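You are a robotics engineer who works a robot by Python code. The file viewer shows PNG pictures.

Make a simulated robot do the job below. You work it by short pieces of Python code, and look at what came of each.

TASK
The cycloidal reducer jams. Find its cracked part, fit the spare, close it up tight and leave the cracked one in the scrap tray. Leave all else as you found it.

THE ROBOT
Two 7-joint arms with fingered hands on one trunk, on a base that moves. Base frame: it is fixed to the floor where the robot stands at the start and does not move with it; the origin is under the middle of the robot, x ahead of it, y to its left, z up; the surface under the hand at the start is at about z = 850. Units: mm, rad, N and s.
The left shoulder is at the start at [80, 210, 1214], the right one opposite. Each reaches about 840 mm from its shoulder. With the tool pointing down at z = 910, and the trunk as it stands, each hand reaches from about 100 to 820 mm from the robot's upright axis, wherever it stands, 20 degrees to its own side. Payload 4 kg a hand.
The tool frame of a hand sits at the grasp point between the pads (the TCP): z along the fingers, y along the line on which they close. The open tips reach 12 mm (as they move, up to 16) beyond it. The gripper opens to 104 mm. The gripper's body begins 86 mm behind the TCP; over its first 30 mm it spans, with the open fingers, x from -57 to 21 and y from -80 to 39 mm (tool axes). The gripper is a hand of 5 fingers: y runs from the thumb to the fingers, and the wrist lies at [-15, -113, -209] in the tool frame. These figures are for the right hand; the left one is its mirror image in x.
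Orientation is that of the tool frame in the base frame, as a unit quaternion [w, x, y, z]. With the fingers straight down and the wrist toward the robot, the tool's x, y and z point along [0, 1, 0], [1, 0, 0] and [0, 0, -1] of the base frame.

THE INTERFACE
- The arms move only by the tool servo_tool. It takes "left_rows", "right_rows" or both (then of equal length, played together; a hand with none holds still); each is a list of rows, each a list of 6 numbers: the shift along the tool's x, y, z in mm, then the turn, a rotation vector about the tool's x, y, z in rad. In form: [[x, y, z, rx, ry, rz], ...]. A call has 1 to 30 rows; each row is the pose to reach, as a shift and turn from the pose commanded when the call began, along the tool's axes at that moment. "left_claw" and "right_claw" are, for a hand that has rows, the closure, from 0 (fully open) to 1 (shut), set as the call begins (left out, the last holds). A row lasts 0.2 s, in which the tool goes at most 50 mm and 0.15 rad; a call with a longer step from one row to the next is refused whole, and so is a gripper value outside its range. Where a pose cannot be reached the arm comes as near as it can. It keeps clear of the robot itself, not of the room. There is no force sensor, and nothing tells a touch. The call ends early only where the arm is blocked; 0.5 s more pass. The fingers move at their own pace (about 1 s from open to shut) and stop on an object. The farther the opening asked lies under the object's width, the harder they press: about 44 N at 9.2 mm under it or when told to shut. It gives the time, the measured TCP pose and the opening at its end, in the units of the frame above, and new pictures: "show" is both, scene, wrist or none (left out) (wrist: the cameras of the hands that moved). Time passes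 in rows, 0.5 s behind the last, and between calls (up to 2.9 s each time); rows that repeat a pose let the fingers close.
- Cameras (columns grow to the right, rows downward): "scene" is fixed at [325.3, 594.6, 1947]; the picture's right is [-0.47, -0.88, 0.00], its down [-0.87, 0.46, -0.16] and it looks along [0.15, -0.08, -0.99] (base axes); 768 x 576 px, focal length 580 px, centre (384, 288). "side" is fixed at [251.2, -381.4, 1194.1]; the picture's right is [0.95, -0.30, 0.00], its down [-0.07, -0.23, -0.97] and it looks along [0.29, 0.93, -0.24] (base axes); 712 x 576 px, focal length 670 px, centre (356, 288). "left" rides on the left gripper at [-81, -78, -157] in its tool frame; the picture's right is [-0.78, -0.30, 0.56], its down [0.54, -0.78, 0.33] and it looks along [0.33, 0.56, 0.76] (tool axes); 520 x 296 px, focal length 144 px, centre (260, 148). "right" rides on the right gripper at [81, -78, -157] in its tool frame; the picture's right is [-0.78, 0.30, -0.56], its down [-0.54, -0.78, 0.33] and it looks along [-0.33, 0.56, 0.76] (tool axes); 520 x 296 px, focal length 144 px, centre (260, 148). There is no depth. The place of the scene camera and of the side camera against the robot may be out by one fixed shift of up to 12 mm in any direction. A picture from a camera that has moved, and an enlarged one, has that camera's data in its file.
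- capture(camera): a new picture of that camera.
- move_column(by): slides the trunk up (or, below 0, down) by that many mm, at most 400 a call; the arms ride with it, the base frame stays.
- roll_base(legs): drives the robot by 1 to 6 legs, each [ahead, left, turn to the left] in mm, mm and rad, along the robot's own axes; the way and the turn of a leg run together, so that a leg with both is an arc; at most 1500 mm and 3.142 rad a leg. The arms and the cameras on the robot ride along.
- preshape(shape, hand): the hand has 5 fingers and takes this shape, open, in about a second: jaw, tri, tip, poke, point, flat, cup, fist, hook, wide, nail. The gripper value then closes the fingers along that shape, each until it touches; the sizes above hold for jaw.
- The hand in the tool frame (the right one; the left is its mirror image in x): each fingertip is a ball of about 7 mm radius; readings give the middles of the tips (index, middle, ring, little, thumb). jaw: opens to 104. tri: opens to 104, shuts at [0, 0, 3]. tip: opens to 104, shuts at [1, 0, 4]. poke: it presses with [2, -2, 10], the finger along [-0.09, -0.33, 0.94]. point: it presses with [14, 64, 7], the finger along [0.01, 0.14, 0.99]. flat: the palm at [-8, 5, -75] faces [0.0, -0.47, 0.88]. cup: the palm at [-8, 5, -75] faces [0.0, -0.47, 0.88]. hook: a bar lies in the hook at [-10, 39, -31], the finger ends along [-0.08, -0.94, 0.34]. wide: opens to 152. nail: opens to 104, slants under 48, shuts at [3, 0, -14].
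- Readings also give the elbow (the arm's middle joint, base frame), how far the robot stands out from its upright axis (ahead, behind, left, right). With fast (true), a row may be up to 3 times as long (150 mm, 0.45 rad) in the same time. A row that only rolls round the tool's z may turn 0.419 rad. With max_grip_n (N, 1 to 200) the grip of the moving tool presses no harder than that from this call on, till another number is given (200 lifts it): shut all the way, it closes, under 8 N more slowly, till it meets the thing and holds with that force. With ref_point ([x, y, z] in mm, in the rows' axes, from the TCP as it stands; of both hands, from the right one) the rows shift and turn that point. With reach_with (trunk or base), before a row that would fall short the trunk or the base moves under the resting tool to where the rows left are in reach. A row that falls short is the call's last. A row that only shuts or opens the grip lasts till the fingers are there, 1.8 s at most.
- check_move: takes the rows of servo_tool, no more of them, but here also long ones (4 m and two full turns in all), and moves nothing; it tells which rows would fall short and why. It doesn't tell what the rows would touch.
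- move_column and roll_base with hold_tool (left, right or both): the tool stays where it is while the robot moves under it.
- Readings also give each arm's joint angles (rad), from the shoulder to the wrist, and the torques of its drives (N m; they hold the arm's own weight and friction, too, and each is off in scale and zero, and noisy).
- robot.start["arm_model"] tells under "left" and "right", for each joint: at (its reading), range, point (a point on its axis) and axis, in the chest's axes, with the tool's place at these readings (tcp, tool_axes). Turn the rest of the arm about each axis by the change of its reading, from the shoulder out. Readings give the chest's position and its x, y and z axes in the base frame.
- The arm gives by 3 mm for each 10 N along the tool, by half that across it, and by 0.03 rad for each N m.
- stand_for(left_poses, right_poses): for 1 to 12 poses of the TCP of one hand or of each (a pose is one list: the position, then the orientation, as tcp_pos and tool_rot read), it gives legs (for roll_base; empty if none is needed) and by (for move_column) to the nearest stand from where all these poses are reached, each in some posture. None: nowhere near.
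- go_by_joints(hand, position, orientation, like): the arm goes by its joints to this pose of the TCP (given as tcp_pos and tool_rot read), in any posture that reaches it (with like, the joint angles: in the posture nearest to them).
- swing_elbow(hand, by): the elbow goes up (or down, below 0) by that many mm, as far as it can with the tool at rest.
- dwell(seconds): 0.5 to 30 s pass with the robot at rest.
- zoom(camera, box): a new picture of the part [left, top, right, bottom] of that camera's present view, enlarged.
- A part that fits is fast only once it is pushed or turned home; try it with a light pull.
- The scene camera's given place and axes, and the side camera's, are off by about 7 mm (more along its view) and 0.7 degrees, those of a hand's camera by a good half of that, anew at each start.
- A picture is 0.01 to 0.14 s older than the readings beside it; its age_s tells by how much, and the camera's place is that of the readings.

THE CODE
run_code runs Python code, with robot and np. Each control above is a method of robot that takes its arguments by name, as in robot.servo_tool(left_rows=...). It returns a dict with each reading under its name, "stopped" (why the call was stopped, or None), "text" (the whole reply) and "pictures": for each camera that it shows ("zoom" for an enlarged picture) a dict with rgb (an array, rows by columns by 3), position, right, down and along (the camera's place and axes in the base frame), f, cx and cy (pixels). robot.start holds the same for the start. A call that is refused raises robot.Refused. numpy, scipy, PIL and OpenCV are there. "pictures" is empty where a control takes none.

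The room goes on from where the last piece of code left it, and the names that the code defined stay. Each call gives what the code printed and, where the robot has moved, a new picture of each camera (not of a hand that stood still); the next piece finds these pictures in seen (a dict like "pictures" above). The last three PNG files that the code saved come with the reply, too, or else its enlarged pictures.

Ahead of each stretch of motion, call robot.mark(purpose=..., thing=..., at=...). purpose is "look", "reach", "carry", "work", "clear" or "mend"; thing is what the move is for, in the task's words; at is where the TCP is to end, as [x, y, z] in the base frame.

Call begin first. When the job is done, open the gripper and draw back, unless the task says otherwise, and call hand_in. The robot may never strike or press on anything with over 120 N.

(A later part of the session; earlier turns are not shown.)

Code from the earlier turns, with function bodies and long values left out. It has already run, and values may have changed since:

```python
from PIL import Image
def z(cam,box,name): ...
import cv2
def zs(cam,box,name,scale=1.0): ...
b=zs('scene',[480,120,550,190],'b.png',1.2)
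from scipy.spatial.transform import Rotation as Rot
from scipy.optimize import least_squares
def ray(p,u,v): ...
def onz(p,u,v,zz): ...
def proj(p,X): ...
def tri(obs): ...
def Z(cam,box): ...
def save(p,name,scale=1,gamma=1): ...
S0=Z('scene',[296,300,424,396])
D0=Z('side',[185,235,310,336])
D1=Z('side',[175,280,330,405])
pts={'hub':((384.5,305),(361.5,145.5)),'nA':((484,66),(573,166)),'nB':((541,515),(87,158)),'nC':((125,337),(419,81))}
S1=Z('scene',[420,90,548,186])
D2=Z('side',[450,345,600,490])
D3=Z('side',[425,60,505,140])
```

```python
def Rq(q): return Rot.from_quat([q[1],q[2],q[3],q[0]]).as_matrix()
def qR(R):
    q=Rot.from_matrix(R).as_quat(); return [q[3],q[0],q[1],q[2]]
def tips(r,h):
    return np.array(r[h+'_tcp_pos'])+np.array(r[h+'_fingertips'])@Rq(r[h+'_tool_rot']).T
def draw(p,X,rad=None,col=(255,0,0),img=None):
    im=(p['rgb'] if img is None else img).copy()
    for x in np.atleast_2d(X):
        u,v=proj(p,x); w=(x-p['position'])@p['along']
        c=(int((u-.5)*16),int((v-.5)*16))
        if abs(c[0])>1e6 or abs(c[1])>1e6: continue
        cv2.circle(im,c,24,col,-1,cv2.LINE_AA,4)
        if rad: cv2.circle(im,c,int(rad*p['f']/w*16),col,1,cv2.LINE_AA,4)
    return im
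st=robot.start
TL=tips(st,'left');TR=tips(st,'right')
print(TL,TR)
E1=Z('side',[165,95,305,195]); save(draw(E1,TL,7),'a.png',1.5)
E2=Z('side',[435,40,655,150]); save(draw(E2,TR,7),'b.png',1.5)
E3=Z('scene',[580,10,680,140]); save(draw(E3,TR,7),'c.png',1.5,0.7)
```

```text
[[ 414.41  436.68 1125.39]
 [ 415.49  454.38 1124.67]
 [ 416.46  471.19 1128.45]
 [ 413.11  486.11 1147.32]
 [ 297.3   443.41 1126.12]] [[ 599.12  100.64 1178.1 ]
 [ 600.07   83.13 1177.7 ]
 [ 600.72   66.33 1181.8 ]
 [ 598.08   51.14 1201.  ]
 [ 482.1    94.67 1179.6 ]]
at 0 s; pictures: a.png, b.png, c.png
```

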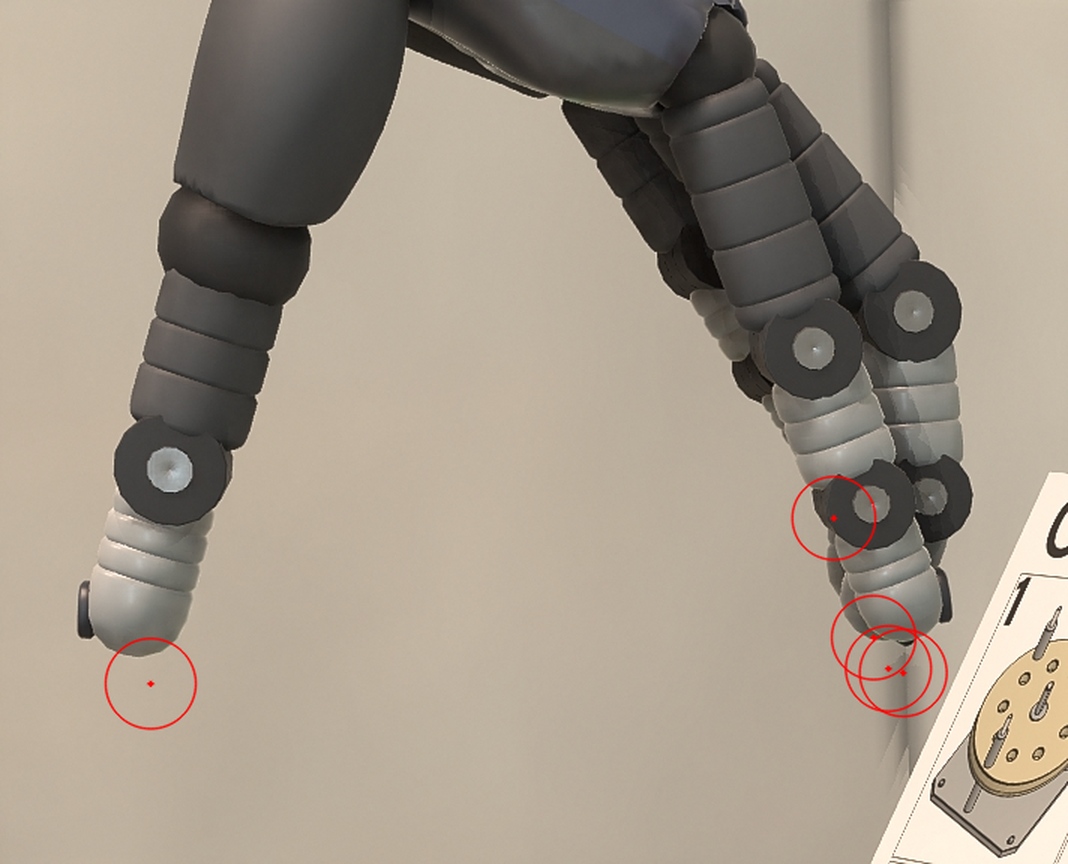

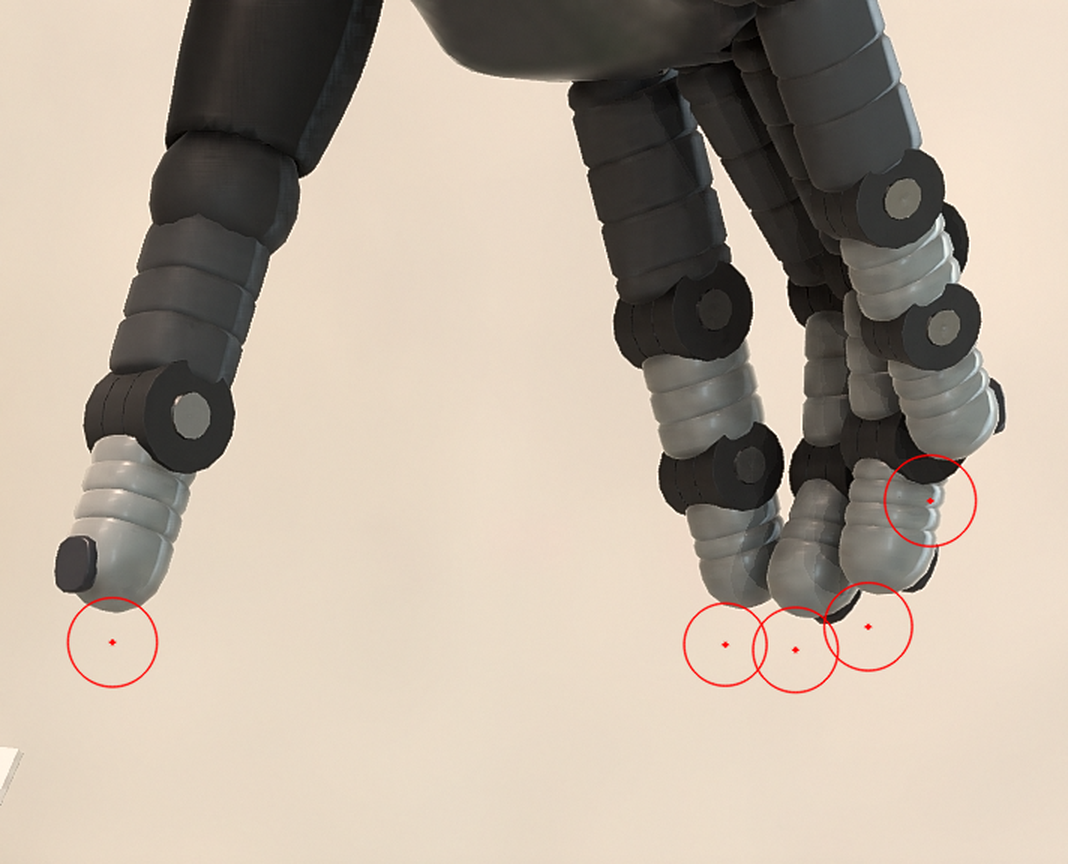

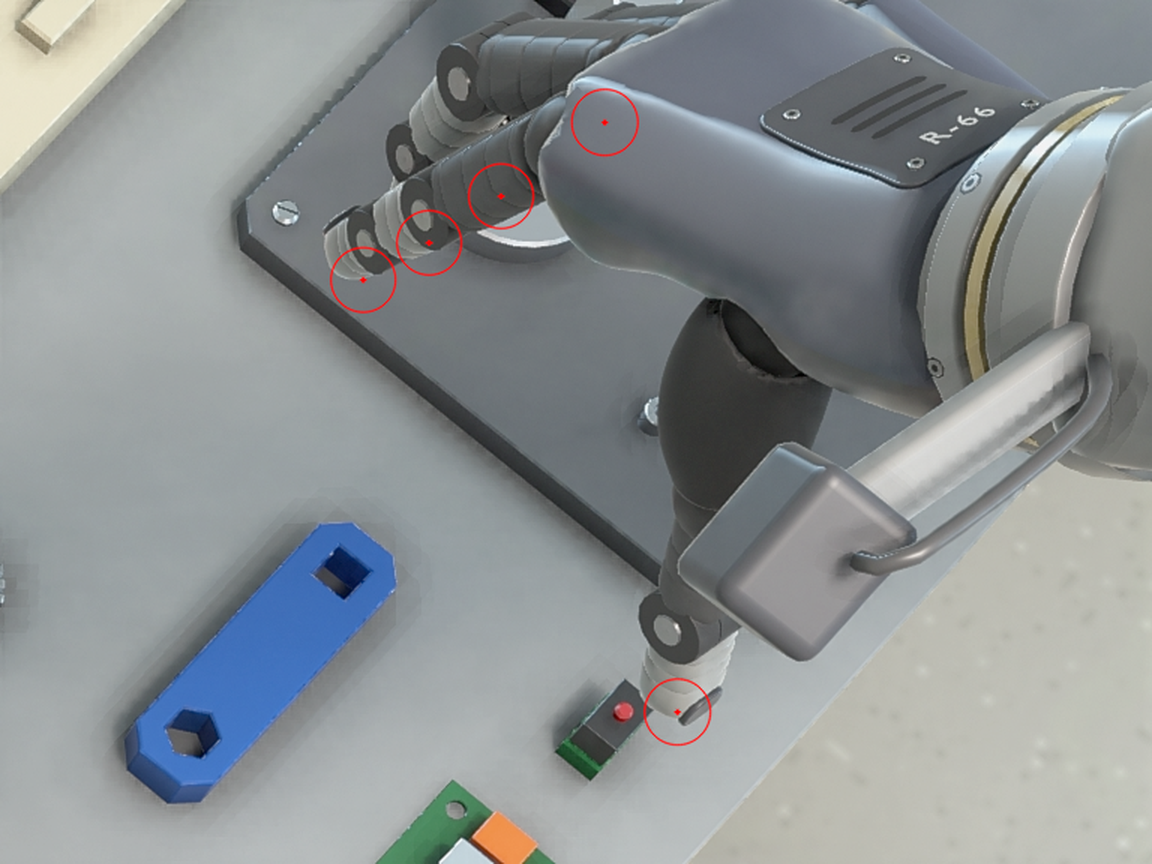

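```python
import time
# observations: dict(cam, pic(without rgb), u,v, key or X, sigma_px)
def meta(p): return {k:v for k,v in p.items() if k!='rgb'}
OBS=[]
def add(cam,p,u,v,key=None,X=None,s=1.0,sig=1.5,R=None,sx=0.0):
    OBS.append(dict(cam=cam,p=meta(p),u=u/s,v=v/s,key=key,X=None if X is None else np.array(X,float),sig=sig,R=R,sx=sx))
for k,(s_,d_) in pts.items():
    add('scene',S0,*s_,key=k); add('side',D0,*d_,key=k)
add('scene',S0,717,314,key='scr1'); add('side',D1,251,353,key='scr1')
add('side',E1,139,606,X=TL[4],s=1.5,sx=.7); add('side',E1,899,601,X=TL[0],s=1.5,sx=.7)
for i,uv in zip([4,0,1,2,3],[(119,562),(738,565),(811,575),(886,548),(951,416)]): add('side',E2,*uv,X=TR[i],s=1.5,sx=.7)
add('scene',E3,356,248,X=TR[0],s=1.5,sx=1); add('scene',E3,683,682,X=TR[4],s=1.5,sx=1)
sh=[(812,478),(910,490),(973,568),(963,660),(885,717),(785,705),(723,628),(733,535)]
dh=[(445,540),(571,560),(657,613),(648,674),(542,703),(405,680),(324,622),(343,564)]
for sft in range(8):
    e=[tri([(S1,*(np.array(sh[i])/1.5)),(D2,*(np.array(dh[(i+sft)%8])/1.5))]) for i in range(8)]
    print(sft,np.std([x[0][2] for x in e]),np.std([x[1][0] for x in e]),np.mean([x[0] for x in e],0))
for s_,d_ in [((128,678),(344,174)),((237,730),(286,211)),((184,833),(172,181)),((75,780),(232,146)),((163,727),(262,105))]:
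    print(tri([(S1,*(np.array(s_)/1.5)),(D2,*(np.array(d_)/1.5))]))
```

```text
0 13.37526373674219 6.093962673455337 [594.97 162.84 868.3 ]
1 7.161545021870876 2.996102918612218 [595.18 162.88 868.27]
2 0.30904405503401333 0.23604639717569795 [595.51 162.84 868.18]
3 7.425383000325187 3.0806383638009267 [595.76 162.74 868.09]
4 13.576904231732165 6.078623803164095 [595.78 162.64 868.05]
5 17.66767965756375 7.105473656955976 [595.57 162.61 868.09]
6 19.067111099395472 8.668097513474208 [595.25 162.65 868.18]
7 17.558754865204502 6.975555123017796 [595.   162.75 868.26]
(array([648.18, 314.44, 885.67]), [np.float64(0.04653822526645267), np.float64(0.04653822526647987)])
(array([626.95, 299.56, 885.75]), [np.float64(0.06301429557776651), np.float64(0.06301429557769886)])
(array([611.91, 320.75, 886.09]), [np.float64(0.18093971511444754), np.float64(0.18093971511459142)])
(array([633.21, 335.5 , 885.92]), [np.float64(0.11611004759610496), np.float64(0.11611004759620545)])
(array([630.13, 317.51, 901.95]), [np.float64(0.1288072858570602), np.float64(0.12880728585694562)])
at 0 s; pictures: none, as the robot has not moved
```

```python
for i in range(8):
    add('scene',S1,*sh[i],key=f'sp{i}',s=1.5); add('side',D2,*dh[(i+2)%8],key=f'sp{i}',s=1.5)
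for i,(s_,d_) in enumerate([((128,678),(344,174)),((237,730),(286,211)),((184,833),(172,181)),((75,780),(232,146)),((163,727),(262,105))]):
    add('scene',S1,*s_,key=f'mo{i}',s=1.5); add('side',D2,*d_,key=f'mo{i}',s=1.5)
CAL={c:np.zeros(6) for c in ['scene','side','left','right']}
def fix(cam,p,cal=None):
    """corrected camera: offsets are in the camera's own axes"""
    c=(CAL if cal is None else cal)[cam]
    Rc=np.stack([p['right'],p['down'],p['along']],1)
    U,_,Vt=np.linalg.svd(Rc);Rc=U@Vt
    R2=Rc@Rot.from_rotvec(c[3:]).as_matrix()
    q=dict(p);q['position']=p['position']+Rc@c[:3];q['right'],q['down'],q['along']=R2.T
    return q
def solveBA(extra=None,verbose=True):
    keys=sorted({o['key'] for o in OBS if o['key']})
    X0={k:tri([(fix(o['cam'],o['p']),o['u'],o['v']) for o in OBS if o['key']==k])[0] for k in keys}
    cams=list(CAL)
    def unpack(x):
        return {c:x[6*i:6*i+6] for i,c in enumerate(cams)},{k:x[24+3*i:27+3*i] for i,k in enumerate(keys)}
    def res(x):
        cal,P=unpack(x);r=[]
        for o in OBS:
            q=fix(o['cam'],o['p'],cal);X=P[o['key']] if o['key'] else o['X']
            w=(X-q['position'])@q['along']
            sg=np.hypot(o['sig'],o['sx']*q['f']/w)
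            r+=list((proj(q,X)-[o['u'],o['v']])/sg)
        for c in cams:
            k=1 if c in('scene','side') else .55
            r+=list(cal[c][:3]/(np.array([7,7,10]) if k==1 else np.array([2.5,2.5,3.5])))+list(cal[c][3:]/(0.008*k))
        if extra: r+=list(extra(P))
        return np.array(r)
    x=np.concatenate([CAL[c] for c in cams]+[X0[k] for k in keys])
    s=least_squares(res,x,x_scale='jac')
    cal,P=unpack(s.x)
    CAL.update(cal)
    if verbose:
        print('cost',s.cost,len(s.fun))
        for c in cams: print(c,cal[c][:3],np.degrees(cal[c][3:]))
    return P,s
def ex(P):
    r=[(P[f'sp{i}'][2]-P['sp0'][2])/.1 for i in range(1,8)]+[(P['nA'][2]-P[k][2])/.15 for k in('nB','nC')]+[(P[f'mo{i}'][2]-P['mo0'][2])/.1 for i in range(1,4)]
    return r
P,s=solveBA(ex)
for k in P: print(k,P[k])
print(s.fun[:2*len(OBS)].reshape(-1,2).round(1).T)
def ortho(p,zz,x0,x1,y0,y1,res=1.0):
    """picture up = +x, picture left = +y"""
    xs=np.arange(x1-res/2,x0,-res);ys=np.arange(y1-res/2,y0,-res)
    G=np.stack([*np.meshgrid(xs,ys,indexing='ij'),np.full((len(xs),len(ys)),zz)],-1)
    uv=proj(p,G).astype(np.float32)-.5
    return cv2.remap(p['rgb'],uv[...,0],uv[...,1],cv2.INTER_CUBIC)
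def grid(im,x1,y1,res,step,col=(255,255,0)):
    im=im.copy();H,W=im.shape[:2];ov=im.copy()
    for x in np.arange(np.floor(x1/step)*step,x1-H*res,-step):
        v=int((x1-x)/res);cv2.line(ov,(0,v),(W,v),col,1);cv2.putText(im,f'{x:.0f}',(2,v-2),0,.45,col,1);cv2.putText(ov,f'{x:.0f}',(2,v-2),0,.45,col,1)
    for y in np.arange(np.floor(y1/step)*step,y1-W*res,-step):
        u=int((y1-y)/res);cv2.line(ov,(u,0),(u,H),col,1);cv2.putText(im,f'{y:.0f}',(u+2,12),0,.45,col,1);cv2.putText(ov,f'{y:.0f}',(u+2,12),0,.45,col,1)
    return cv2.addWeighted(im,.7,ov,.3,0)
SC0=fix('scene',st['pictures']['scene'])
save(grid(ortho(SC0,850,-100,950,-200,1200,1.0),950,1200,1.0,100),'a.png')
```

```text
cost 5.612689450713398 126
scene [-1.61  1.22  1.9 ] [-0.12  0.03  0.47]
side [ 1.93 10.25  8.25] [-0.03 -0.15 -0.01]
left [ 0. -0.  0.] [-0. -0.  0.]
right [ 0. -0. -0.] [-0.  0. -0.]
hub [391.91 606.52 976.62]
mo0 [646.17 313.72 876.14]
mo1 [624.93 298.85 876.14]
mo2 [610.14 320.23 876.14]
mo3 [631.44 334.96 876.14]
mo4 [628.27 316.82 892.13]
nA [437.06 550.84 979.88]
nB [320.86 595.69 979.9 ]
nC [417.98 673.56 979.89]
scr1 [348.24 518.32 860.13]
sp0 [620.04 154.79 859.61]
sp1 [607.22 137.21 859.6 ]
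sp2 [585.38 134.05 859.59]
sp3 [567.95 147.08 859.61]
sp4 [564.8  168.73 859.61]
sp5 [577.8  186.45 859.62]
sp6 [599.44 189.4  859.61]
sp7 [616.83 176.55 859.6 ]
[[-0.  -0.1  0.2  0.1 -0.1 -0.  -0.1 -0.2  0.2  0.4 -0.1  0.  -0.4  0.5  0.2  0.  -0.2  0.7 -0.9 -0.1 -0.1  0.2  0.2  0.3 -0.2 -0.   0.2 -0.1  0.2 -0.3 -0.2
  -0.1 -0.2  0.2 -0.   0.1 -0.1 -0.  -0.2 -0.1 -0.1  0.   0.2  0.   0.2]
 [-0.1  0.   0.1 -0.5  0.   0.3 -0.2  0.3  0.4 -0.   0.  -0.7  0.1  1.1 -0.3 -0.1 -0.   0.4 -0.2 -0.   0.2  0.2 -0.3 -0.4 -0.4  0.3  0.   0.3  0.1 -0.2  0.4
  -0.2  0.2 -0.1 -0.3 -0.1 -0.2 -0.3  0.1 -0.1  0.3  0.2 -0.1  0.2 -0.1]]
at 0 s; pictures: a.png
```

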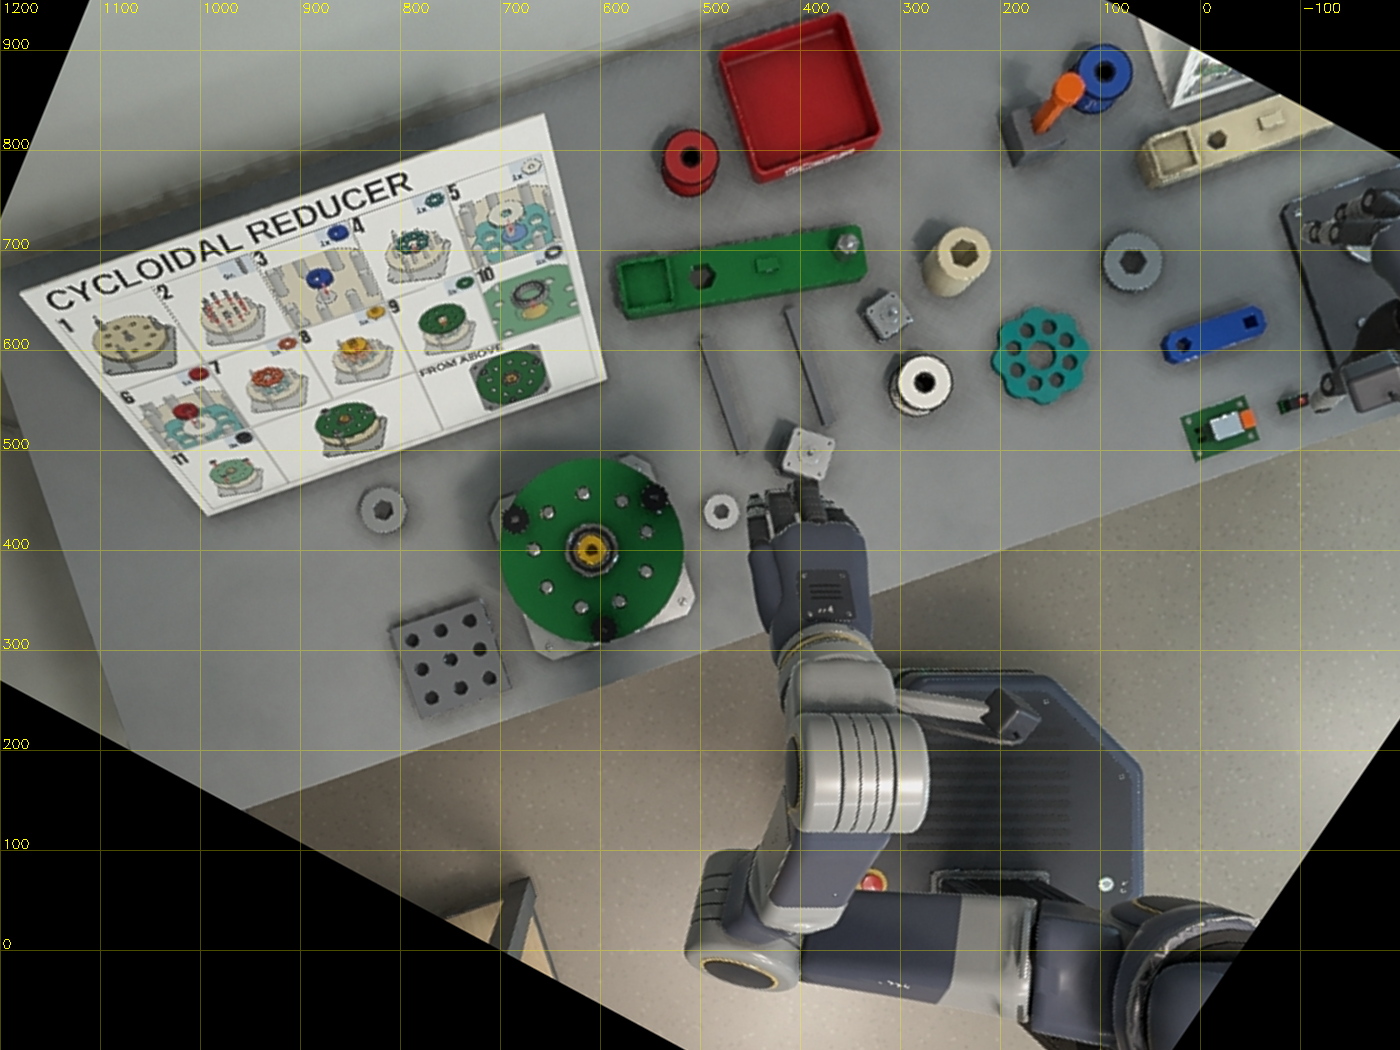

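```python
def F(cam,box): return fix(cam,Z(cam,box))
def circ(c,r,zz=None,n=180,R=None):
    a=np.linspace(0,2*np.pi,n);c=np.array(c,float)
    if zz is not None: c=np.array([c[0],c[1],zz])
    v=np.stack([r*np.cos(a),r*np.sin(a),0*a],1)
    return c+(v if R is None else v@R.T)
def over(p,curves,scale=1.5,gamma=.7,col=(255,0,255),dots=True):
    im=(255*(p['rgb']/255.)**gamma).astype(np.uint8)
    im=cv2.resize(im,None,fx=scale,fy=scale,interpolation=cv2.INTER_CUBIC)
    for c in curves:
        uv=proj(p,np.atleast_2d(c))*scale-.5
        uv=uv[np.all(np.abs(uv)<5000,1)]
        if dots or len(uv)==1:
            for q in uv: cv2.circle(im,(int(q[0]*16),int(q[1]*16)),12 if len(uv)>1 else 40,col,-1,cv2.LINE_AA,4)
        else: cv2.polylines(im,[(uv*16).astype(np.int32)],False,col,1,cv2.LINE_AA,4)
    return im
S0f=fix('scene',S0);D0f=fix('side',D0)
holes=[(395.5,123.5),(512,173),(569,284.5),(541.5,409.5),(439.5,488),(313,481.5),(219.5,394.5),(205.5,267),(275.5,160.5)]
dh_=[(459,230),(316.5,239),(198,226),(163,198),(221,169.5),(468,156)]
H3=[]
for uv in dh_:
    best=min([tri([(S0f,*h),(D0f,*uv)]) for h in holes],key=lambda t:t[1][0]+abs(t[0][2]-964)/5)
    print(best);H3.append(best[0])
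zc=np.mean([h[2] for h in H3]);print('cover top',zc)
HP=np.array([onz(S0f,*h,zc) for h in holes]);C=HP.mean(0);print(C,np.linalg.norm(HP-C,axis=1),np.degrees(np.arctan2(*(HP-C)[:,1::-1].T)))
for k in('nA','nB','nC'): print(k,np.linalg.norm((P[k]-C)[:2]),np.degrees(np.arctan2(*(P[k]-C)[1::-1])))
print('cover r',np.linalg.norm(onz(S0f,680,310,zc)-C),np.linalg.norm(onz(S0f,93,310,zc)-C))
G1=F('side',[222,245,274,287]);
save(over(G1,[circ(C,12.4,zc+12.5,60),circ(C,23.5,zc+5.5,90),circ(C,23.5,zc,90)]),'a.png')
G2=F('side',[262,255,314,297]);
save(over(G2,[circ(P['nA'],12,zc+15,60),circ(P['nA'],12,zc+4,60),circ(P['nA'],9,zc,60),circ(C,82,zc,300),circ(C,82,zc-10,300)]),'b.png')
save(F('scene',[360,490,480,576]),'c.png')
```

```text
(array([408.6 , 557.54, 963.61]), [np.float64(0.15518893329028532), np.float64(0.15518893329022104)])
(array([373.14, 558.36, 963.61]), [np.float64(0.06593210526087355), np.float64(0.06593210526075291)])
(array([346.31, 581.7 , 963.62]), [np.float64(0.04747017966329507), np.float64(0.04747017966334656)])
(array([340.91, 616.96, 963.7 ]), [np.float64(0.19671713816716005), np.float64(0.19671713816729064)])
(array([359.26, 647.09, 963.91]), [np.float64(0.24902911369549605), np.float64(0.2490291136955228)])
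(array([426.3 , 645.93, 963.6 ]), [np.float64(0.21850626670842277), np.float64(0.21850626670838919)])
cover top 963.6743975555136
[391.79 606.8  963.67] [52.13 51.98 51.89 51.99 52.09 51.97 52.13 52.04 52.11] [ -31.04  -71.33 -111.   -151.14  168.73  129.11   89.03   48.8     8.7 ]
nA 71.97566260960461 -51.029924205000505
nB 71.80273378491995 -171.0960136595192
nC 71.7060173068629 68.58108727816153
cover r 82.59146136062135 82.12924912218676
at 0 s; pictures: a.png, b.png, c.png
```

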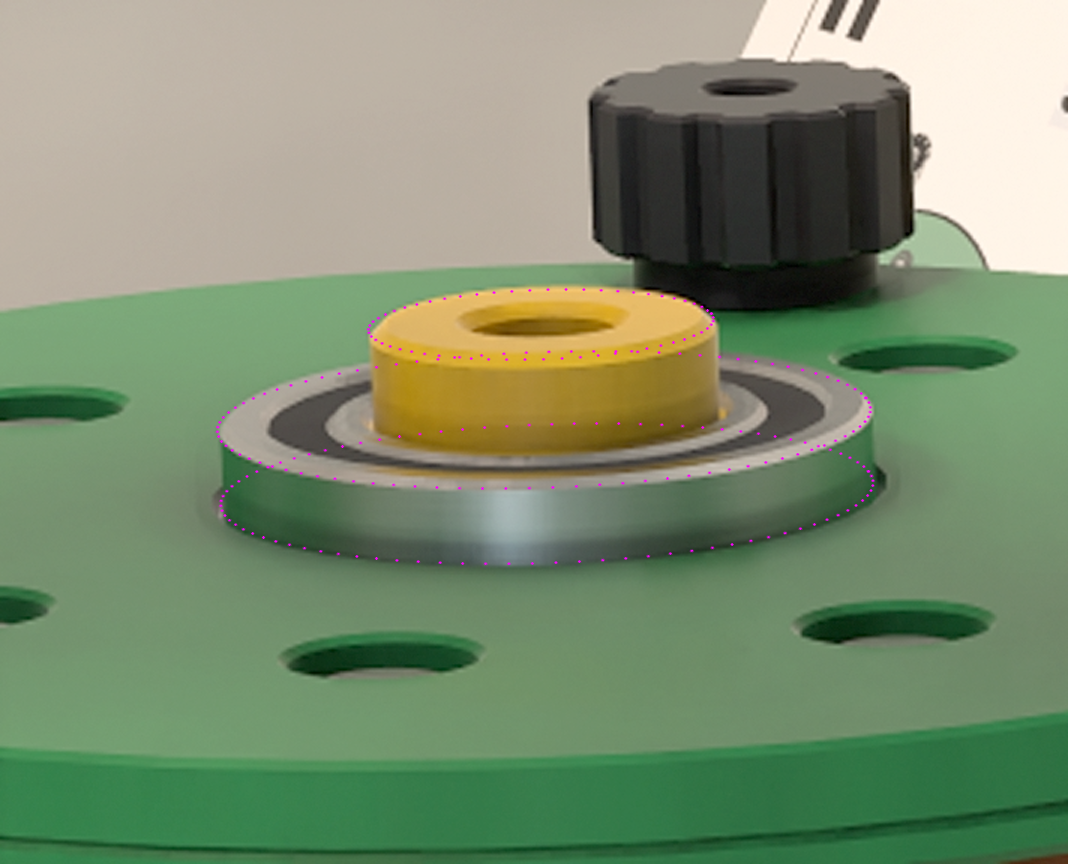

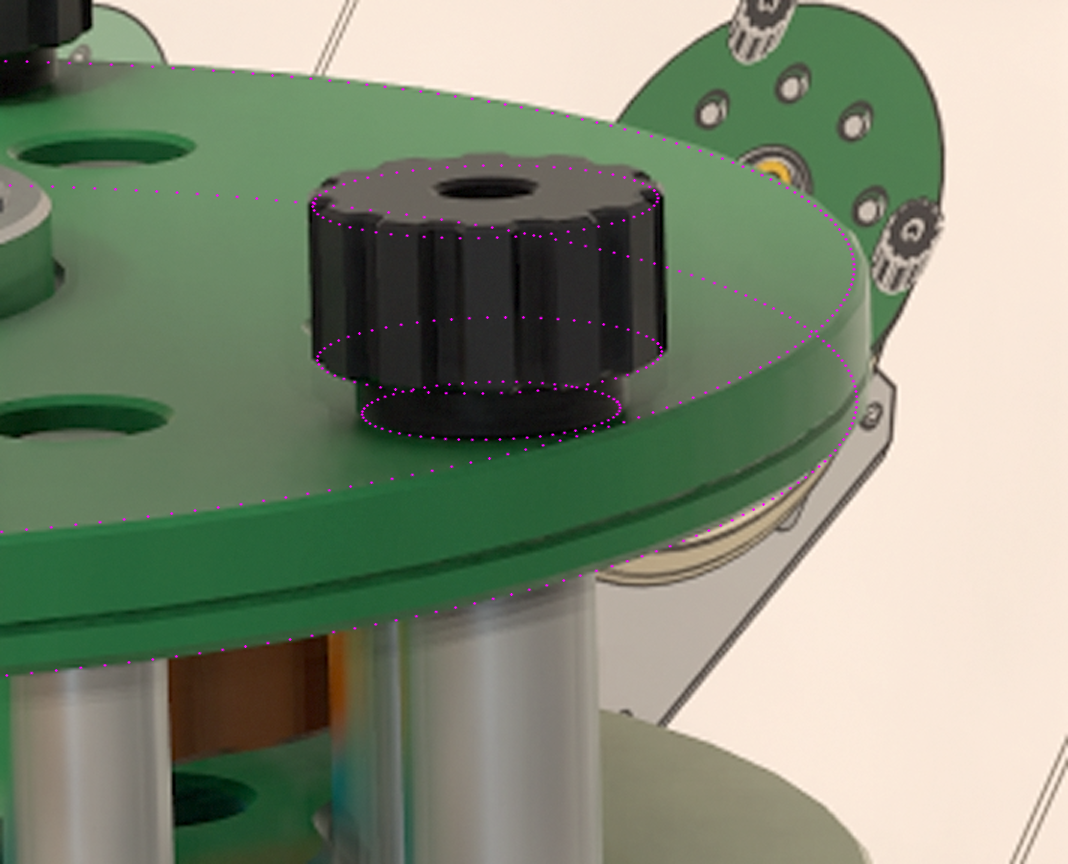

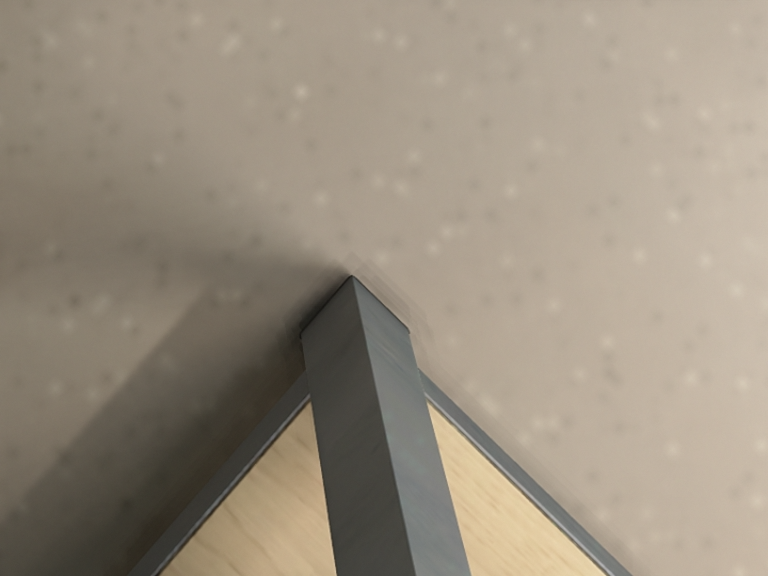

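```python
print('furniture foot',onz(SC0,415,533,0))
PINA=np.radians(8.88+40*np.arange(9))
PIN=np.array([[C[0]+52*np.cos(a),C[1]+52*np.sin(a),0] for a in PINA])
POSTA={'A':-51.12,'B':-171.12,'C':68.88}
POST={k:np.array([C[0]+72*np.cos(np.radians(a)),C[1]+72*np.sin(np.radians(a)),0]) for k,a in POSTA.items()}
G3=F('side',[215,275,285,331])
cur=[circ(p_,5,923.7,30) for p_ in PIN]+[circ(C,83,923.7,400)]
a=np.radians(-90)
for zz in (923.7,928.7,933.7,938.7,943.7,948.7,953.7): cur.append(np.array([[C[0]+3,C[1]-46,zz]]))
save(over(G3,cur),'a.png')
G4=F('side',[325,325,470,410]);save(G4,'b.png',1.5)
G5=F('scene',[345,180,460,285]);save(G5,'c.png',1.5)
```

```text
furniture foot [-132.61  733.52    0.  ]
at 0 s; pictures: a.png, b.png, c.png
```

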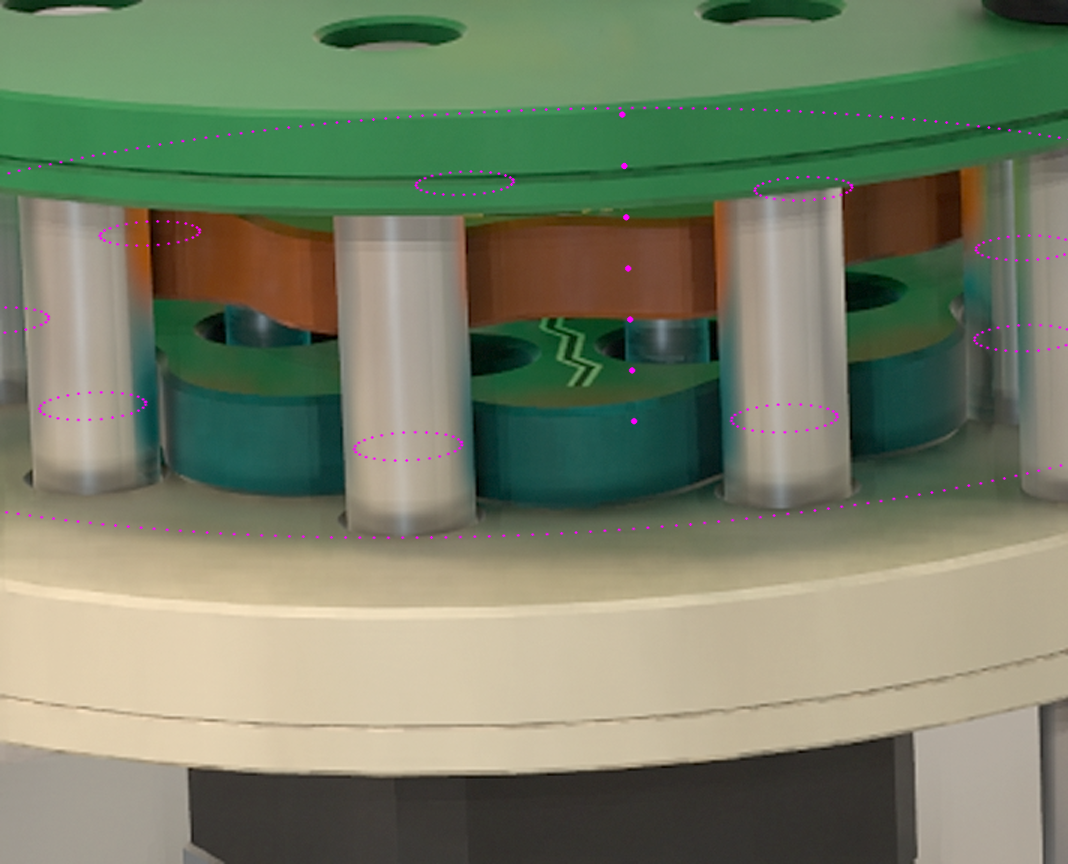

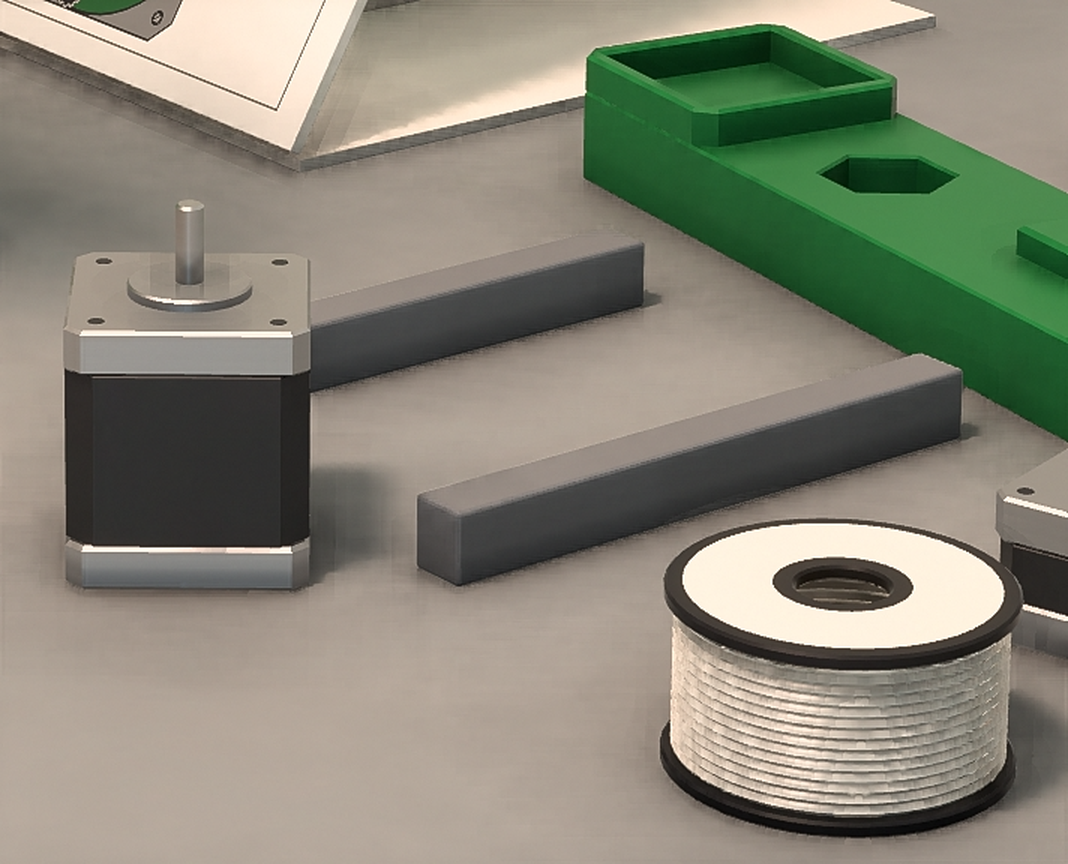

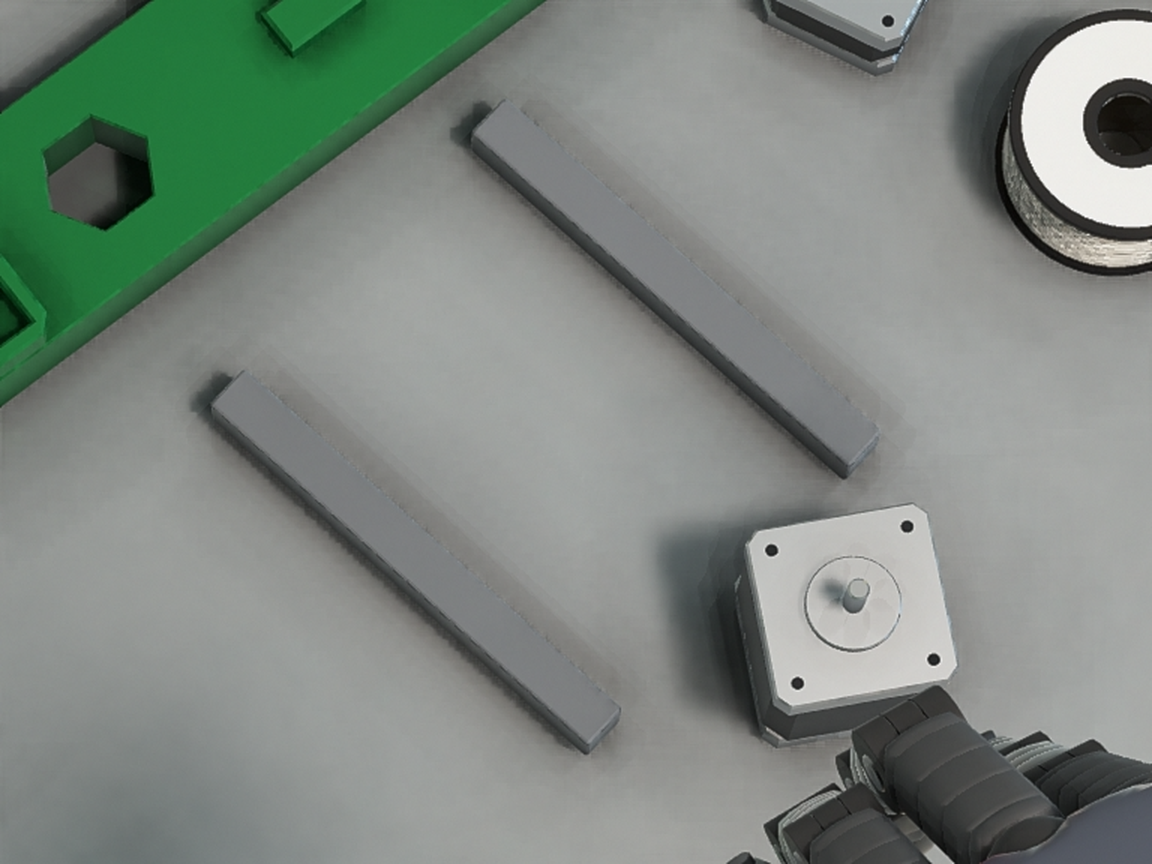

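```python
R0=np.array([[0,1,0],[1,0,0],[0,0,-1.]])
def Rz(a): return Rot.from_rotvec([0,0,a]).as_matrix()
def RY(deg): return Rz(np.radians(deg))@R0
def yaw(R): return np.degrees(np.arctan2(R[1,1],R[0,1]))
CMD={h:(np.array(st[h+'_tcp_pos']),R0.copy()) for h in('left','right')}
def rows_from(h,poses):
    p0,Rr=CMD[h]
    return [list(map(float,np.r_[Rr.T@(np.array(p)-p0),Rot.from_matrix(Rr.T@R).as_rotvec()])) for p,R in poses]
AM=st['arm_model']
def fk(h,q,full=False):
    m=AM[h];R=np.eye(3);t=np.zeros(3);pts=[];axs=[]
    for i in range(7):
        a=np.array(m['axis'][i]);a=a/np.linalg.norm(a);p=np.array(m['point'][i])
        pts.append(R@p+t);axs.append(R@a)
        th=q[i]-m['at'][i];K=np.array([[0,-a[2],a[1]],[a[2],0,-a[0]],[-a[1],a[0],0]])
        Ri=np.eye(3)+np.sin(th)*K+(1-np.cos(th))*K@K
        t=R@(p-Ri@p)+t;R=R@Ri
    p=R@np.array(m['tcp'])+t;Rt=R@np.array(m['tool_axes']).T
    return (p,Rt,np.array(pts),np.array(axs)) if full else (p,Rt)
def ik(h,p,R,q0,it=60,margin=.03):
    rg=np.array(AM[h]['range']);lo,hi=rg[:,0]+margin,rg[:,1]-margin;q=np.clip(np.array(q0,float),lo,hi)
    for k in range(it):
        pp,RR,pts,axs=fk(h,q,True)
        e=np.r_[(p-pp)/300,Rot.from_matrix(R@RR.T).as_rotvec()]
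        if np.linalg.norm(e)<1e-3: return q,True
        J=np.r_[np.cross(axs,pp-pts).T/300,axs.T];free=np.ones(7,bool)
        for _ in range(3):
            Jf=J*free;dq=Jf.T@np.linalg.solve(Jf@Jf.T+1e-3*np.eye(6),e)
            bad=((q<=lo)&(dq<0))|((q>=hi)&(dq>0))
            if not bad.any():break
            free&=~bad
        dq*=min(1,.4/np.abs(dq).max());q=np.clip(q+dq,lo,hi)
    return q,False
for h in('left','right'): print(fk(h,st[h+'_joint angles'])[0]+st['chest position'])
for k in 'ABC':
    for sgn in(1,-1):
        pos=POST[k]+[0,0,974]
        r=robot.check_move(left_rows=rows_from('left',[(pos,RY(sgn*a)) for a in range(0,180,15)]))
        print(k,sgn,r['text'][:700])
print(r.keys())
print(proj(st['pictures']['left'],[[-132,733,0],[-132,733,800],[-132,733,1200]]))
```

```text
[ 353.93  441.01 1131.27]
[ 538.33   92.21 1184.05]
A 1 left hand would fall short: row 8, 9, 10, 11, 12 (row 8: joint 1, 2 at its end (1 is at the shoulder); short by 1.0 mm and 0.244 rad; another posture of the arm reaches the last pose; with reach_with the robot looks for a place from which the rows are in reach)
left fingertips at the last pose, as now bent (base frame): [[382.0, 570.0, 972.0], [377.0, 553.0, 971.0], [371.0, 537.0, 975.0], [370.0, 522.0, 994.0], [494.0, 534.0, 973.0]]
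A -1 left hand would fall short: row 5, 6, 7, 8, 9, 10, 11, 12 (row 5: joint 1, 2 at its end (1 is at the shoulder); short by 2.0 mm and 0.209 rad; another posture of the arm reaches the last pose; with reach_with the robot looks for a place from which the rows are in reach)
left fingertips at the last pose, as now bent (base frame): [[379.0, 540.0, 972.0], [382.0, 523.0, 971.0], [386.0, 506.0, 975.0], [393.0, 493.0, 994.0], [493.0, 564.0, 973.0]]
B 1 left hand would fall short: row 9, 10, 11, 12 (row 9: joint 2, 6 at its end (1 is at the shoulder); short by 1.0 mm and 0.105 rad; another posture of the arm reaches the last pose; with reach_with the robot looks for a place from which the rows are in reach)
left fingertips at the last pose, as now bent (base frame): [[266.0, 614.0, 971.0], [260.0, 598.0, 970.0], [255.0, 582.0, 974.0], [254.0, 567.0, 993.0], [377.0, 578.0, 973.0]]
B -1 left hand would fall short: row 6, 7, 8, 9, 10, 11, 12 (row 6: joint 2, 6 at its end (1 is at the shoulder); short by 3.0 mm and 0.297 rad; another posture of the arm reaches the last pose; with reach_with the robot looks for a place from which the rows are in reach)
left fingertips at the last pose, as now bent (base frame): [[263.0, 584.0, 971.0], [266.0, 568.0, 970.0], [270.0, 551.0, 974.0], [276.0, 537.0, 993.0], [377.0, 609.0, 973.0]]
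C 1 left hand would fall short: row 8, 9, 10, 11, 12 (row 8: joint 1, 2 at its end (1 is at the shoulder); short by 3.0 mm and 0.14 rad; no clear posture reaches the last pose from here; it does with the base 100.0 mm ahead and 0.0 to the left; it does with the tool turned by [0.14, -0.227, 0.0] rad about the base axes; with reach_with the robot looks for a place from which the rows are in reach)
left fingertips at the last pose, as now bent (base frame): [[363.0, 693.0, 971.0], [357.0, 677.0, 970.0], [352.0, 660.0, 974.0], [351.0, 645.0, 993.0], [474.0, 657.0, 973.0]]
C -1 left hand would fall short: row 2, 3, 4, 5, 6, 7, 8, 9, 10, 11, 12 (row 2: joint 2, 3 at its end (1 is at the shoulder); short by 2.0 mm and 0.192 rad; no clear posture reaches the last pose from here; it does with the base 71.0 mm ahead and 71.0 to the left; it does with the tool turned by [0.14, -0.506, 0.0] rad about the base axes; with reach_with the robot looks for a place from which the rows are in reach)
left fingertips at the last pose, as now bent (base frame): [[360.0, 663.0, 971.0], [363.0, 646.0, 970.0], [366.0, 629.0, 974.0], [373.0, 616.0, 994.0], [474.0, 687.0, 973.0]]
dict_keys(['stopped', 'text', 'left hand would fall short', 'left fingertips at the last pose, as now bent (base frame)', 'pictures'])
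[[  350.31   304.6 ]
 [  315.76   520.13]
 [  683.61 -1774.52]]
at 0 s; pictures: scene, side
```

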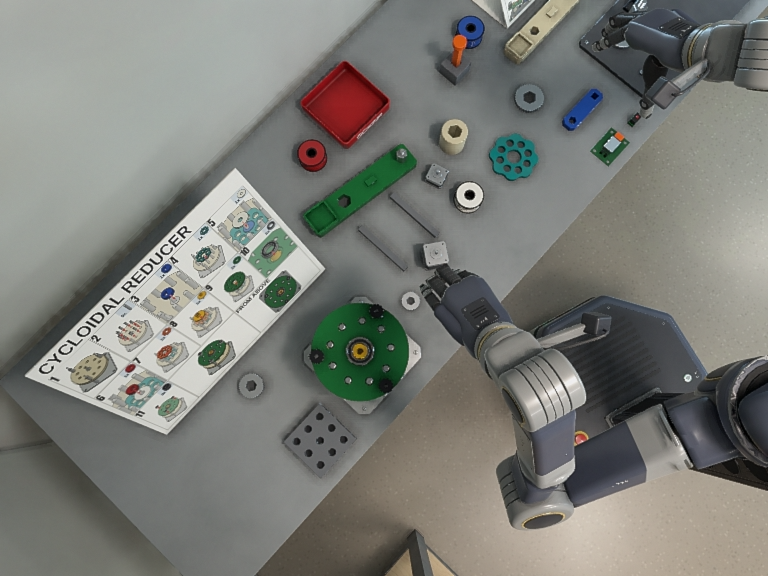

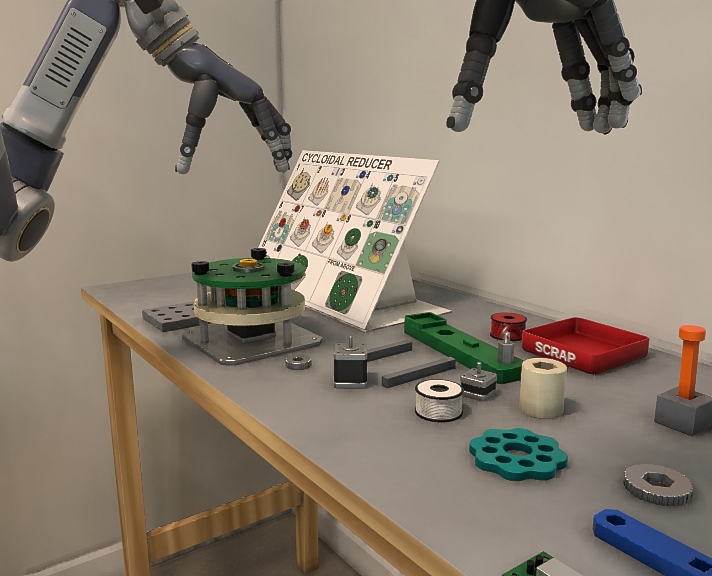

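```python
def tochest(stand,p,R):
    bx,by,hd,h=stand;Rb=Rz(np.radians(hd))
    return Rb.T@(np.array(p,float)-[bx,by,1214+h]),Rb.T@R
RG=np.array(AM['left']['range']);QM=RG.mean(1);QH=(RG[:,1]-RG[:,0])/2
def ikc(h,p,R,q0,it=40,w=None):
    """IK that also centres the joints in the null space"""
    rg=np.array(AM[h]['range']);qm=rg.mean(1);qh=(rg[:,1]-rg[:,0])/2;q=np.array(q0,float);ok=False
    for k in range(it):
        pp,RR,pts,axs=fk(h,q,True)
        e=np.r_[(p-pp)/300,Rot.from_matrix(R@RR.T).as_rotvec()]
        J=np.r_[np.cross(axs,pp-pts).T/300,axs.T]
        Jp=J.T@np.linalg.inv(J@J.T+2e-4*np.eye(6))
        g=-((q-qm)/qh)**7/qh
        n=np.linalg.svd(J)[2][-1];dn=np.clip(n@g*.6,-.08,.08)
        dq=Jp@e+n*dn*(k<it-4)
        ok=np.linalg.norm(e)<3e-3
        if ok and abs(dn)<4e-3: break
        dq*=min(1,.4/np.abs(dq).max());q=np.clip(q+dq,rg[:,0]+.04,rg[:,1]-.04)
    return q,ok
Qg=np.array([1.495,1.4,-1.0,1.6,1.2,-1.4,0.0])
def rollrange(stand,pos,y0=50,q0=Qg,step=15):
    q,ok=ikc('left',*tochest(stand,pos,RY(y0)),q0,80)
    if not ok: return None
    out=[]
    for sg in(-1,1):
        qq=q.copy();a=y0
        while abs(a-y0)<220:
            q2,ok=ikc('left',*tochest(stand,pos,RY(a+sg*step)),qq,14)
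            if not ok or np.abs(q2-qq).max()>.7:break
            qq=q2;a+=sg*step
        out.append(a)
    return out
t0=time.time()
n_=np.array([.947,.32]);t_=np.array([-.32,.947])
for nn,tt,hd in [(0,0,0),(120,0,0),(130,60,10),(150,0,19),(150,100,5),(150,200,19)]:
    b=nn*n_+tt*t_
    for h in(0,100,200):
        sd=(*b,hd,h)
        print((nn,tt,hd,h),[rollrange(sd,POST[k]+[0,0,977]) for k in 'ABC'])
    sd=(*b,hd,-80)
    print('  tray',[ikc('left',*tochest(sd,[830,403,866],RY(a)),Qg,80)[1] for a in(-30,0,15,30,45)],'leftpark',[ikc('left',*tochest(sd,[305,920,905],RY(a)),Qg,80)[1] for a in(30,50,70,90)])
print(time.time()-t0)
```

```text
(0, 0, 0, 0) [[-85, 95], [-85, 200], [-25, 155]]
(0, 0, 0, 100) [[-70, 185], [-115, 230], [-25, 140]]
(0, 0, 0, 200) [[-55, 155], [35, 200], [-10, 125]]
  tray [np.False_, np.False_, np.False_, np.False_, np.False_] leftpark [np.False_, np.False_, np.False_, np.False_]
(120, 0, 0, 0) [[-145, 80], [35, 260], [-70, 200]]
(120, 0, 0, 100) [[20, 155], None, [-70, 215]]
(120, 0, 0, 200) [[-175, 170], None, [-40, 185]]
  tray [np.True_, np.True_, np.True_, np.True_, np.True_] leftpark [np.False_, np.True_, np.True_, np.True_]
(130, 60, 10, 0) [[-160, 155], [-160, 65], [-100, 80]]
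(130, 60, 10, 100) [[5, 140], [-175, 140], [-130, 230]]
(130, 60, 10, 200) [[5, 155], [50, 155], [-85, 200]]
  tray [np.False_, np.True_, np.True_, np.True_, np.False_] leftpark [np.True_, np.True_, np.True_, np.True_]
(150, 0, 19, 0) [[-160, 170], [-145, 80], [-70, 185]]
(150, 0, 19, 100) [[-145, 95], [-175, 170], [-70, 200]]
(150, 0, 19, 200) [[5, 140], [-175, 170], [-55, 170]]
  tray [np.False_, np.True_, np.True_, np.True_, np.True_] leftpark [np.False_, np.True_, np.True_, np.True_]
(150, 100, 5, 0) [[20, 140], None, [-145, 80]]
(150, 100, 5, 100) [[-175, 125], [50, 140], [-145, 245]]
(150, 100, 5, 200) [[-10, 140], None, [20, 170]]
  tray [np.True_, np.True_, np.True_, np.True_, np.True_] leftpark [np.True_, np.True_, np.True_, np.True_]
(150, 200, 19, 0) [[-175, 125], [-175, 110], [-160, 155]]
(150, 200, 19, 100) [[-175, 110], [-175, 110], [-160, 80]]
(150, 200, 19, 200) [[-175, 95], [-10, 95], [-160, 125]]
  tray [np.False_, np.False_, np.False_, np.False_, np.False_] leftpark [np.True_, np.True_, np.True_, np.True_]
20.15458393096924
at 0 s; pictures: none, as the robot has not moved
```

```python
for h in('left','right'):
    p,R,pts_,axs=fk(h,np.zeros(7),True);print(h,p,'\n',R,'\n',np.c_[pts_,axs])
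```

```text
left [  43.77  194.24 -834.88] 
 [[-0.   0.8 -0.6]
 [ 1.   0.   0. ]
 [ 0.  -0.6 -0.8]] 
 [[  77.    207.9    70.6    -0.     -0.      1.  ]
 [  77.18  207.95    0.6     0.     -1.     -0.  ]
 [  77.37  208.11  -89.46   -0.     -0.      1.  ]
 [  57.89  208.48 -299.46    0.     -1.     -0.  ]
 [  78.08  208.62 -395.41   -0.     -0.      1.  ]
 [  78.5   208.86 -599.43    0.     -1.     -0.  ]
 [  78.62  209.   -669.35   -0.     -0.      1.  ]]
right [  43.96 -195.71 -835.67] 
 [[-0.   0.8 -0.6]
 [ 1.   0.   0. ]
 [ 0.  -0.6 -0.8]] 
 [[  77.   -212.1    69.9     0.      0.     -1.  ]
 [  77.1  -211.99   -0.1     0.     -1.     -0.  ]
 [  77.31 -211.87  -90.16    0.      0.     -1.  ]
 [  57.85 -211.6  -300.22    0.     -1.     -0.  ]
 [  78.11 -211.35 -396.23    0.      0.     -1.  ]
 [  78.66 -211.   -600.2     0.     -1.     -0.  ]
 [  78.83 -210.96 -670.2     0.      0.     -1.  ]]
at 0 s; pictures: none, as the robot has not moved
```

```python
from scipy.optimize import brentq
_,RT0=fk('left',np.zeros(7));SH=np.array([77.2,208,0.6]);WT=np.array([14.7,-113.3,-209.])
def Ry(a): return Rot.from_rotvec([0,a,0]).as_matrix()
EE=np.array([-20,0,-300.]);FW=np.array([20,0,-300.])
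def aik(p,R,sw):
    """left arm, chest frame; sw: swivel from elbow-down, positive = elbow outward(left). returns q[sw,branch(4),7], elbow"""
    W=p+R@WT;d=W-SH;L=np.linalg.norm(d)
    f=lambda q:np.linalg.norm(EE+Ry(-q)@FW)-L
    if f(0.14)<0 or f(2.56)>0: return None,None
    q4=brentq(f,.14,2.56);w=EE+Ry(-q4)@FW;u=w/L;e=EE-(EE@u)*u;e/=np.linalg.norm(e)
    A=np.stack([u,e,np.cross(u,e)],1)
    U=d/L;dn=np.array([0,0,-1.]);dn=dn-(dn@U)*U;dn/=np.linalg.norm(dn);lf=np.cross(U,dn)
    Ev=np.cos(sw)[:,None]*dn+np.sin(sw)[:,None]*lf
    B=np.stack([np.tile(U,(len(sw),1)),Ev,np.cross(U,Ev)],2);Rs=B@A.T
    Rw=np.transpose(Rs@Ry(-q4),(0,2,1))@R@RT0.T
    def zyz(M):
        b=np.arccos(np.clip(M[:,2,2],-1,1));a=np.arctan2(M[:,1,2],M[:,0,2]);c=np.arctan2(M[:,2,1],-M[:,2,0])
        wr=lambda x:(x+np.pi)%(2*np.pi)-np.pi
        return [np.stack([wr(a+np.pi),b,wr(c+np.pi)],1),np.stack([a,-b,c],1)]
    s_,w_=zyz(Rs),zyz(Rw)
    Q=np.stack([np.c_[s_[i],np.full(len(sw),q4),w_[j]] for i in(0,1) for j in(0,1)],1)
    return Q,SH+Rs@EE
SW=np.radians(np.arange(-30,181,5.))
def marg(Q): return np.minimum(Q-RG[:,0],RG[:,1]-Q).min(-1)
Q,El=aik(*tochest((0,0,0,0),st['left_tcp_pos'],R0),SW);i=np.argmin(np.abs(Q[:,3]-st['left_joint angles']).sum(1));print(np.degrees(SW[i]),Q[i],El[i])
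import matplotlib
matplotlib.use('Agg');import matplotlib.pyplot as plt
YS=np.arange(-150,271,7.5)
def mmap(sd,pos,br):
    M=np.full((len(SW),len(YS)),-1.)
    for j,a in enumerate(YS):
        Q,El=aik(*tochest(sd,pos,RY(a)),SW)
        if Q is not None: M[:,j]=marg(Q[:,br])
    return M
stands=[(114,38,0,100),(130,90,10,0),(130,90,10,120),(130,90,10,220),(142,48,19,120),(110,140,19,120)]
fig,ax=plt.subplots(len(stands),6,figsize=(18,12))
for i,sd in enumerate(stands):
    for j,k in enumerate('ABC'):
        for b in(0,1):
            a=ax[i,j+3*b];a.imshow(np.ma.masked_less(mmap(sd,POST[k]+[0,0,977],b),0),origin='lower',extent=[YS[0],YS[-1],-30,180],vmin=0,vmax=.6,aspect='auto');a.set_title(f'{sd} {k} br{b}',fontsize=9)
plt.tight_layout();plt.savefig('a.png',dpi=85);plt.close()
```

```text
35.0 [[ 1.51  1.17 -0.61  1.87 -1.84  1.91 -3.14]
 [ 1.51  1.17 -0.61  1.87  1.3  -1.91  0.01]
 [-1.63 -1.17  2.53  1.87 -1.84  1.91 -3.14]
 [-1.63 -1.17  2.53  1.87  1.3  -1.91  0.01]] [  82.62  478.65 -130.23]
Traceback (most recent call last):
  File "code15", line 26, in <module>
    import matplotlib
ModuleNotFoundError: No module named 'matplotlib'
at 0 s; pictures: none, as the robot has not moved
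```

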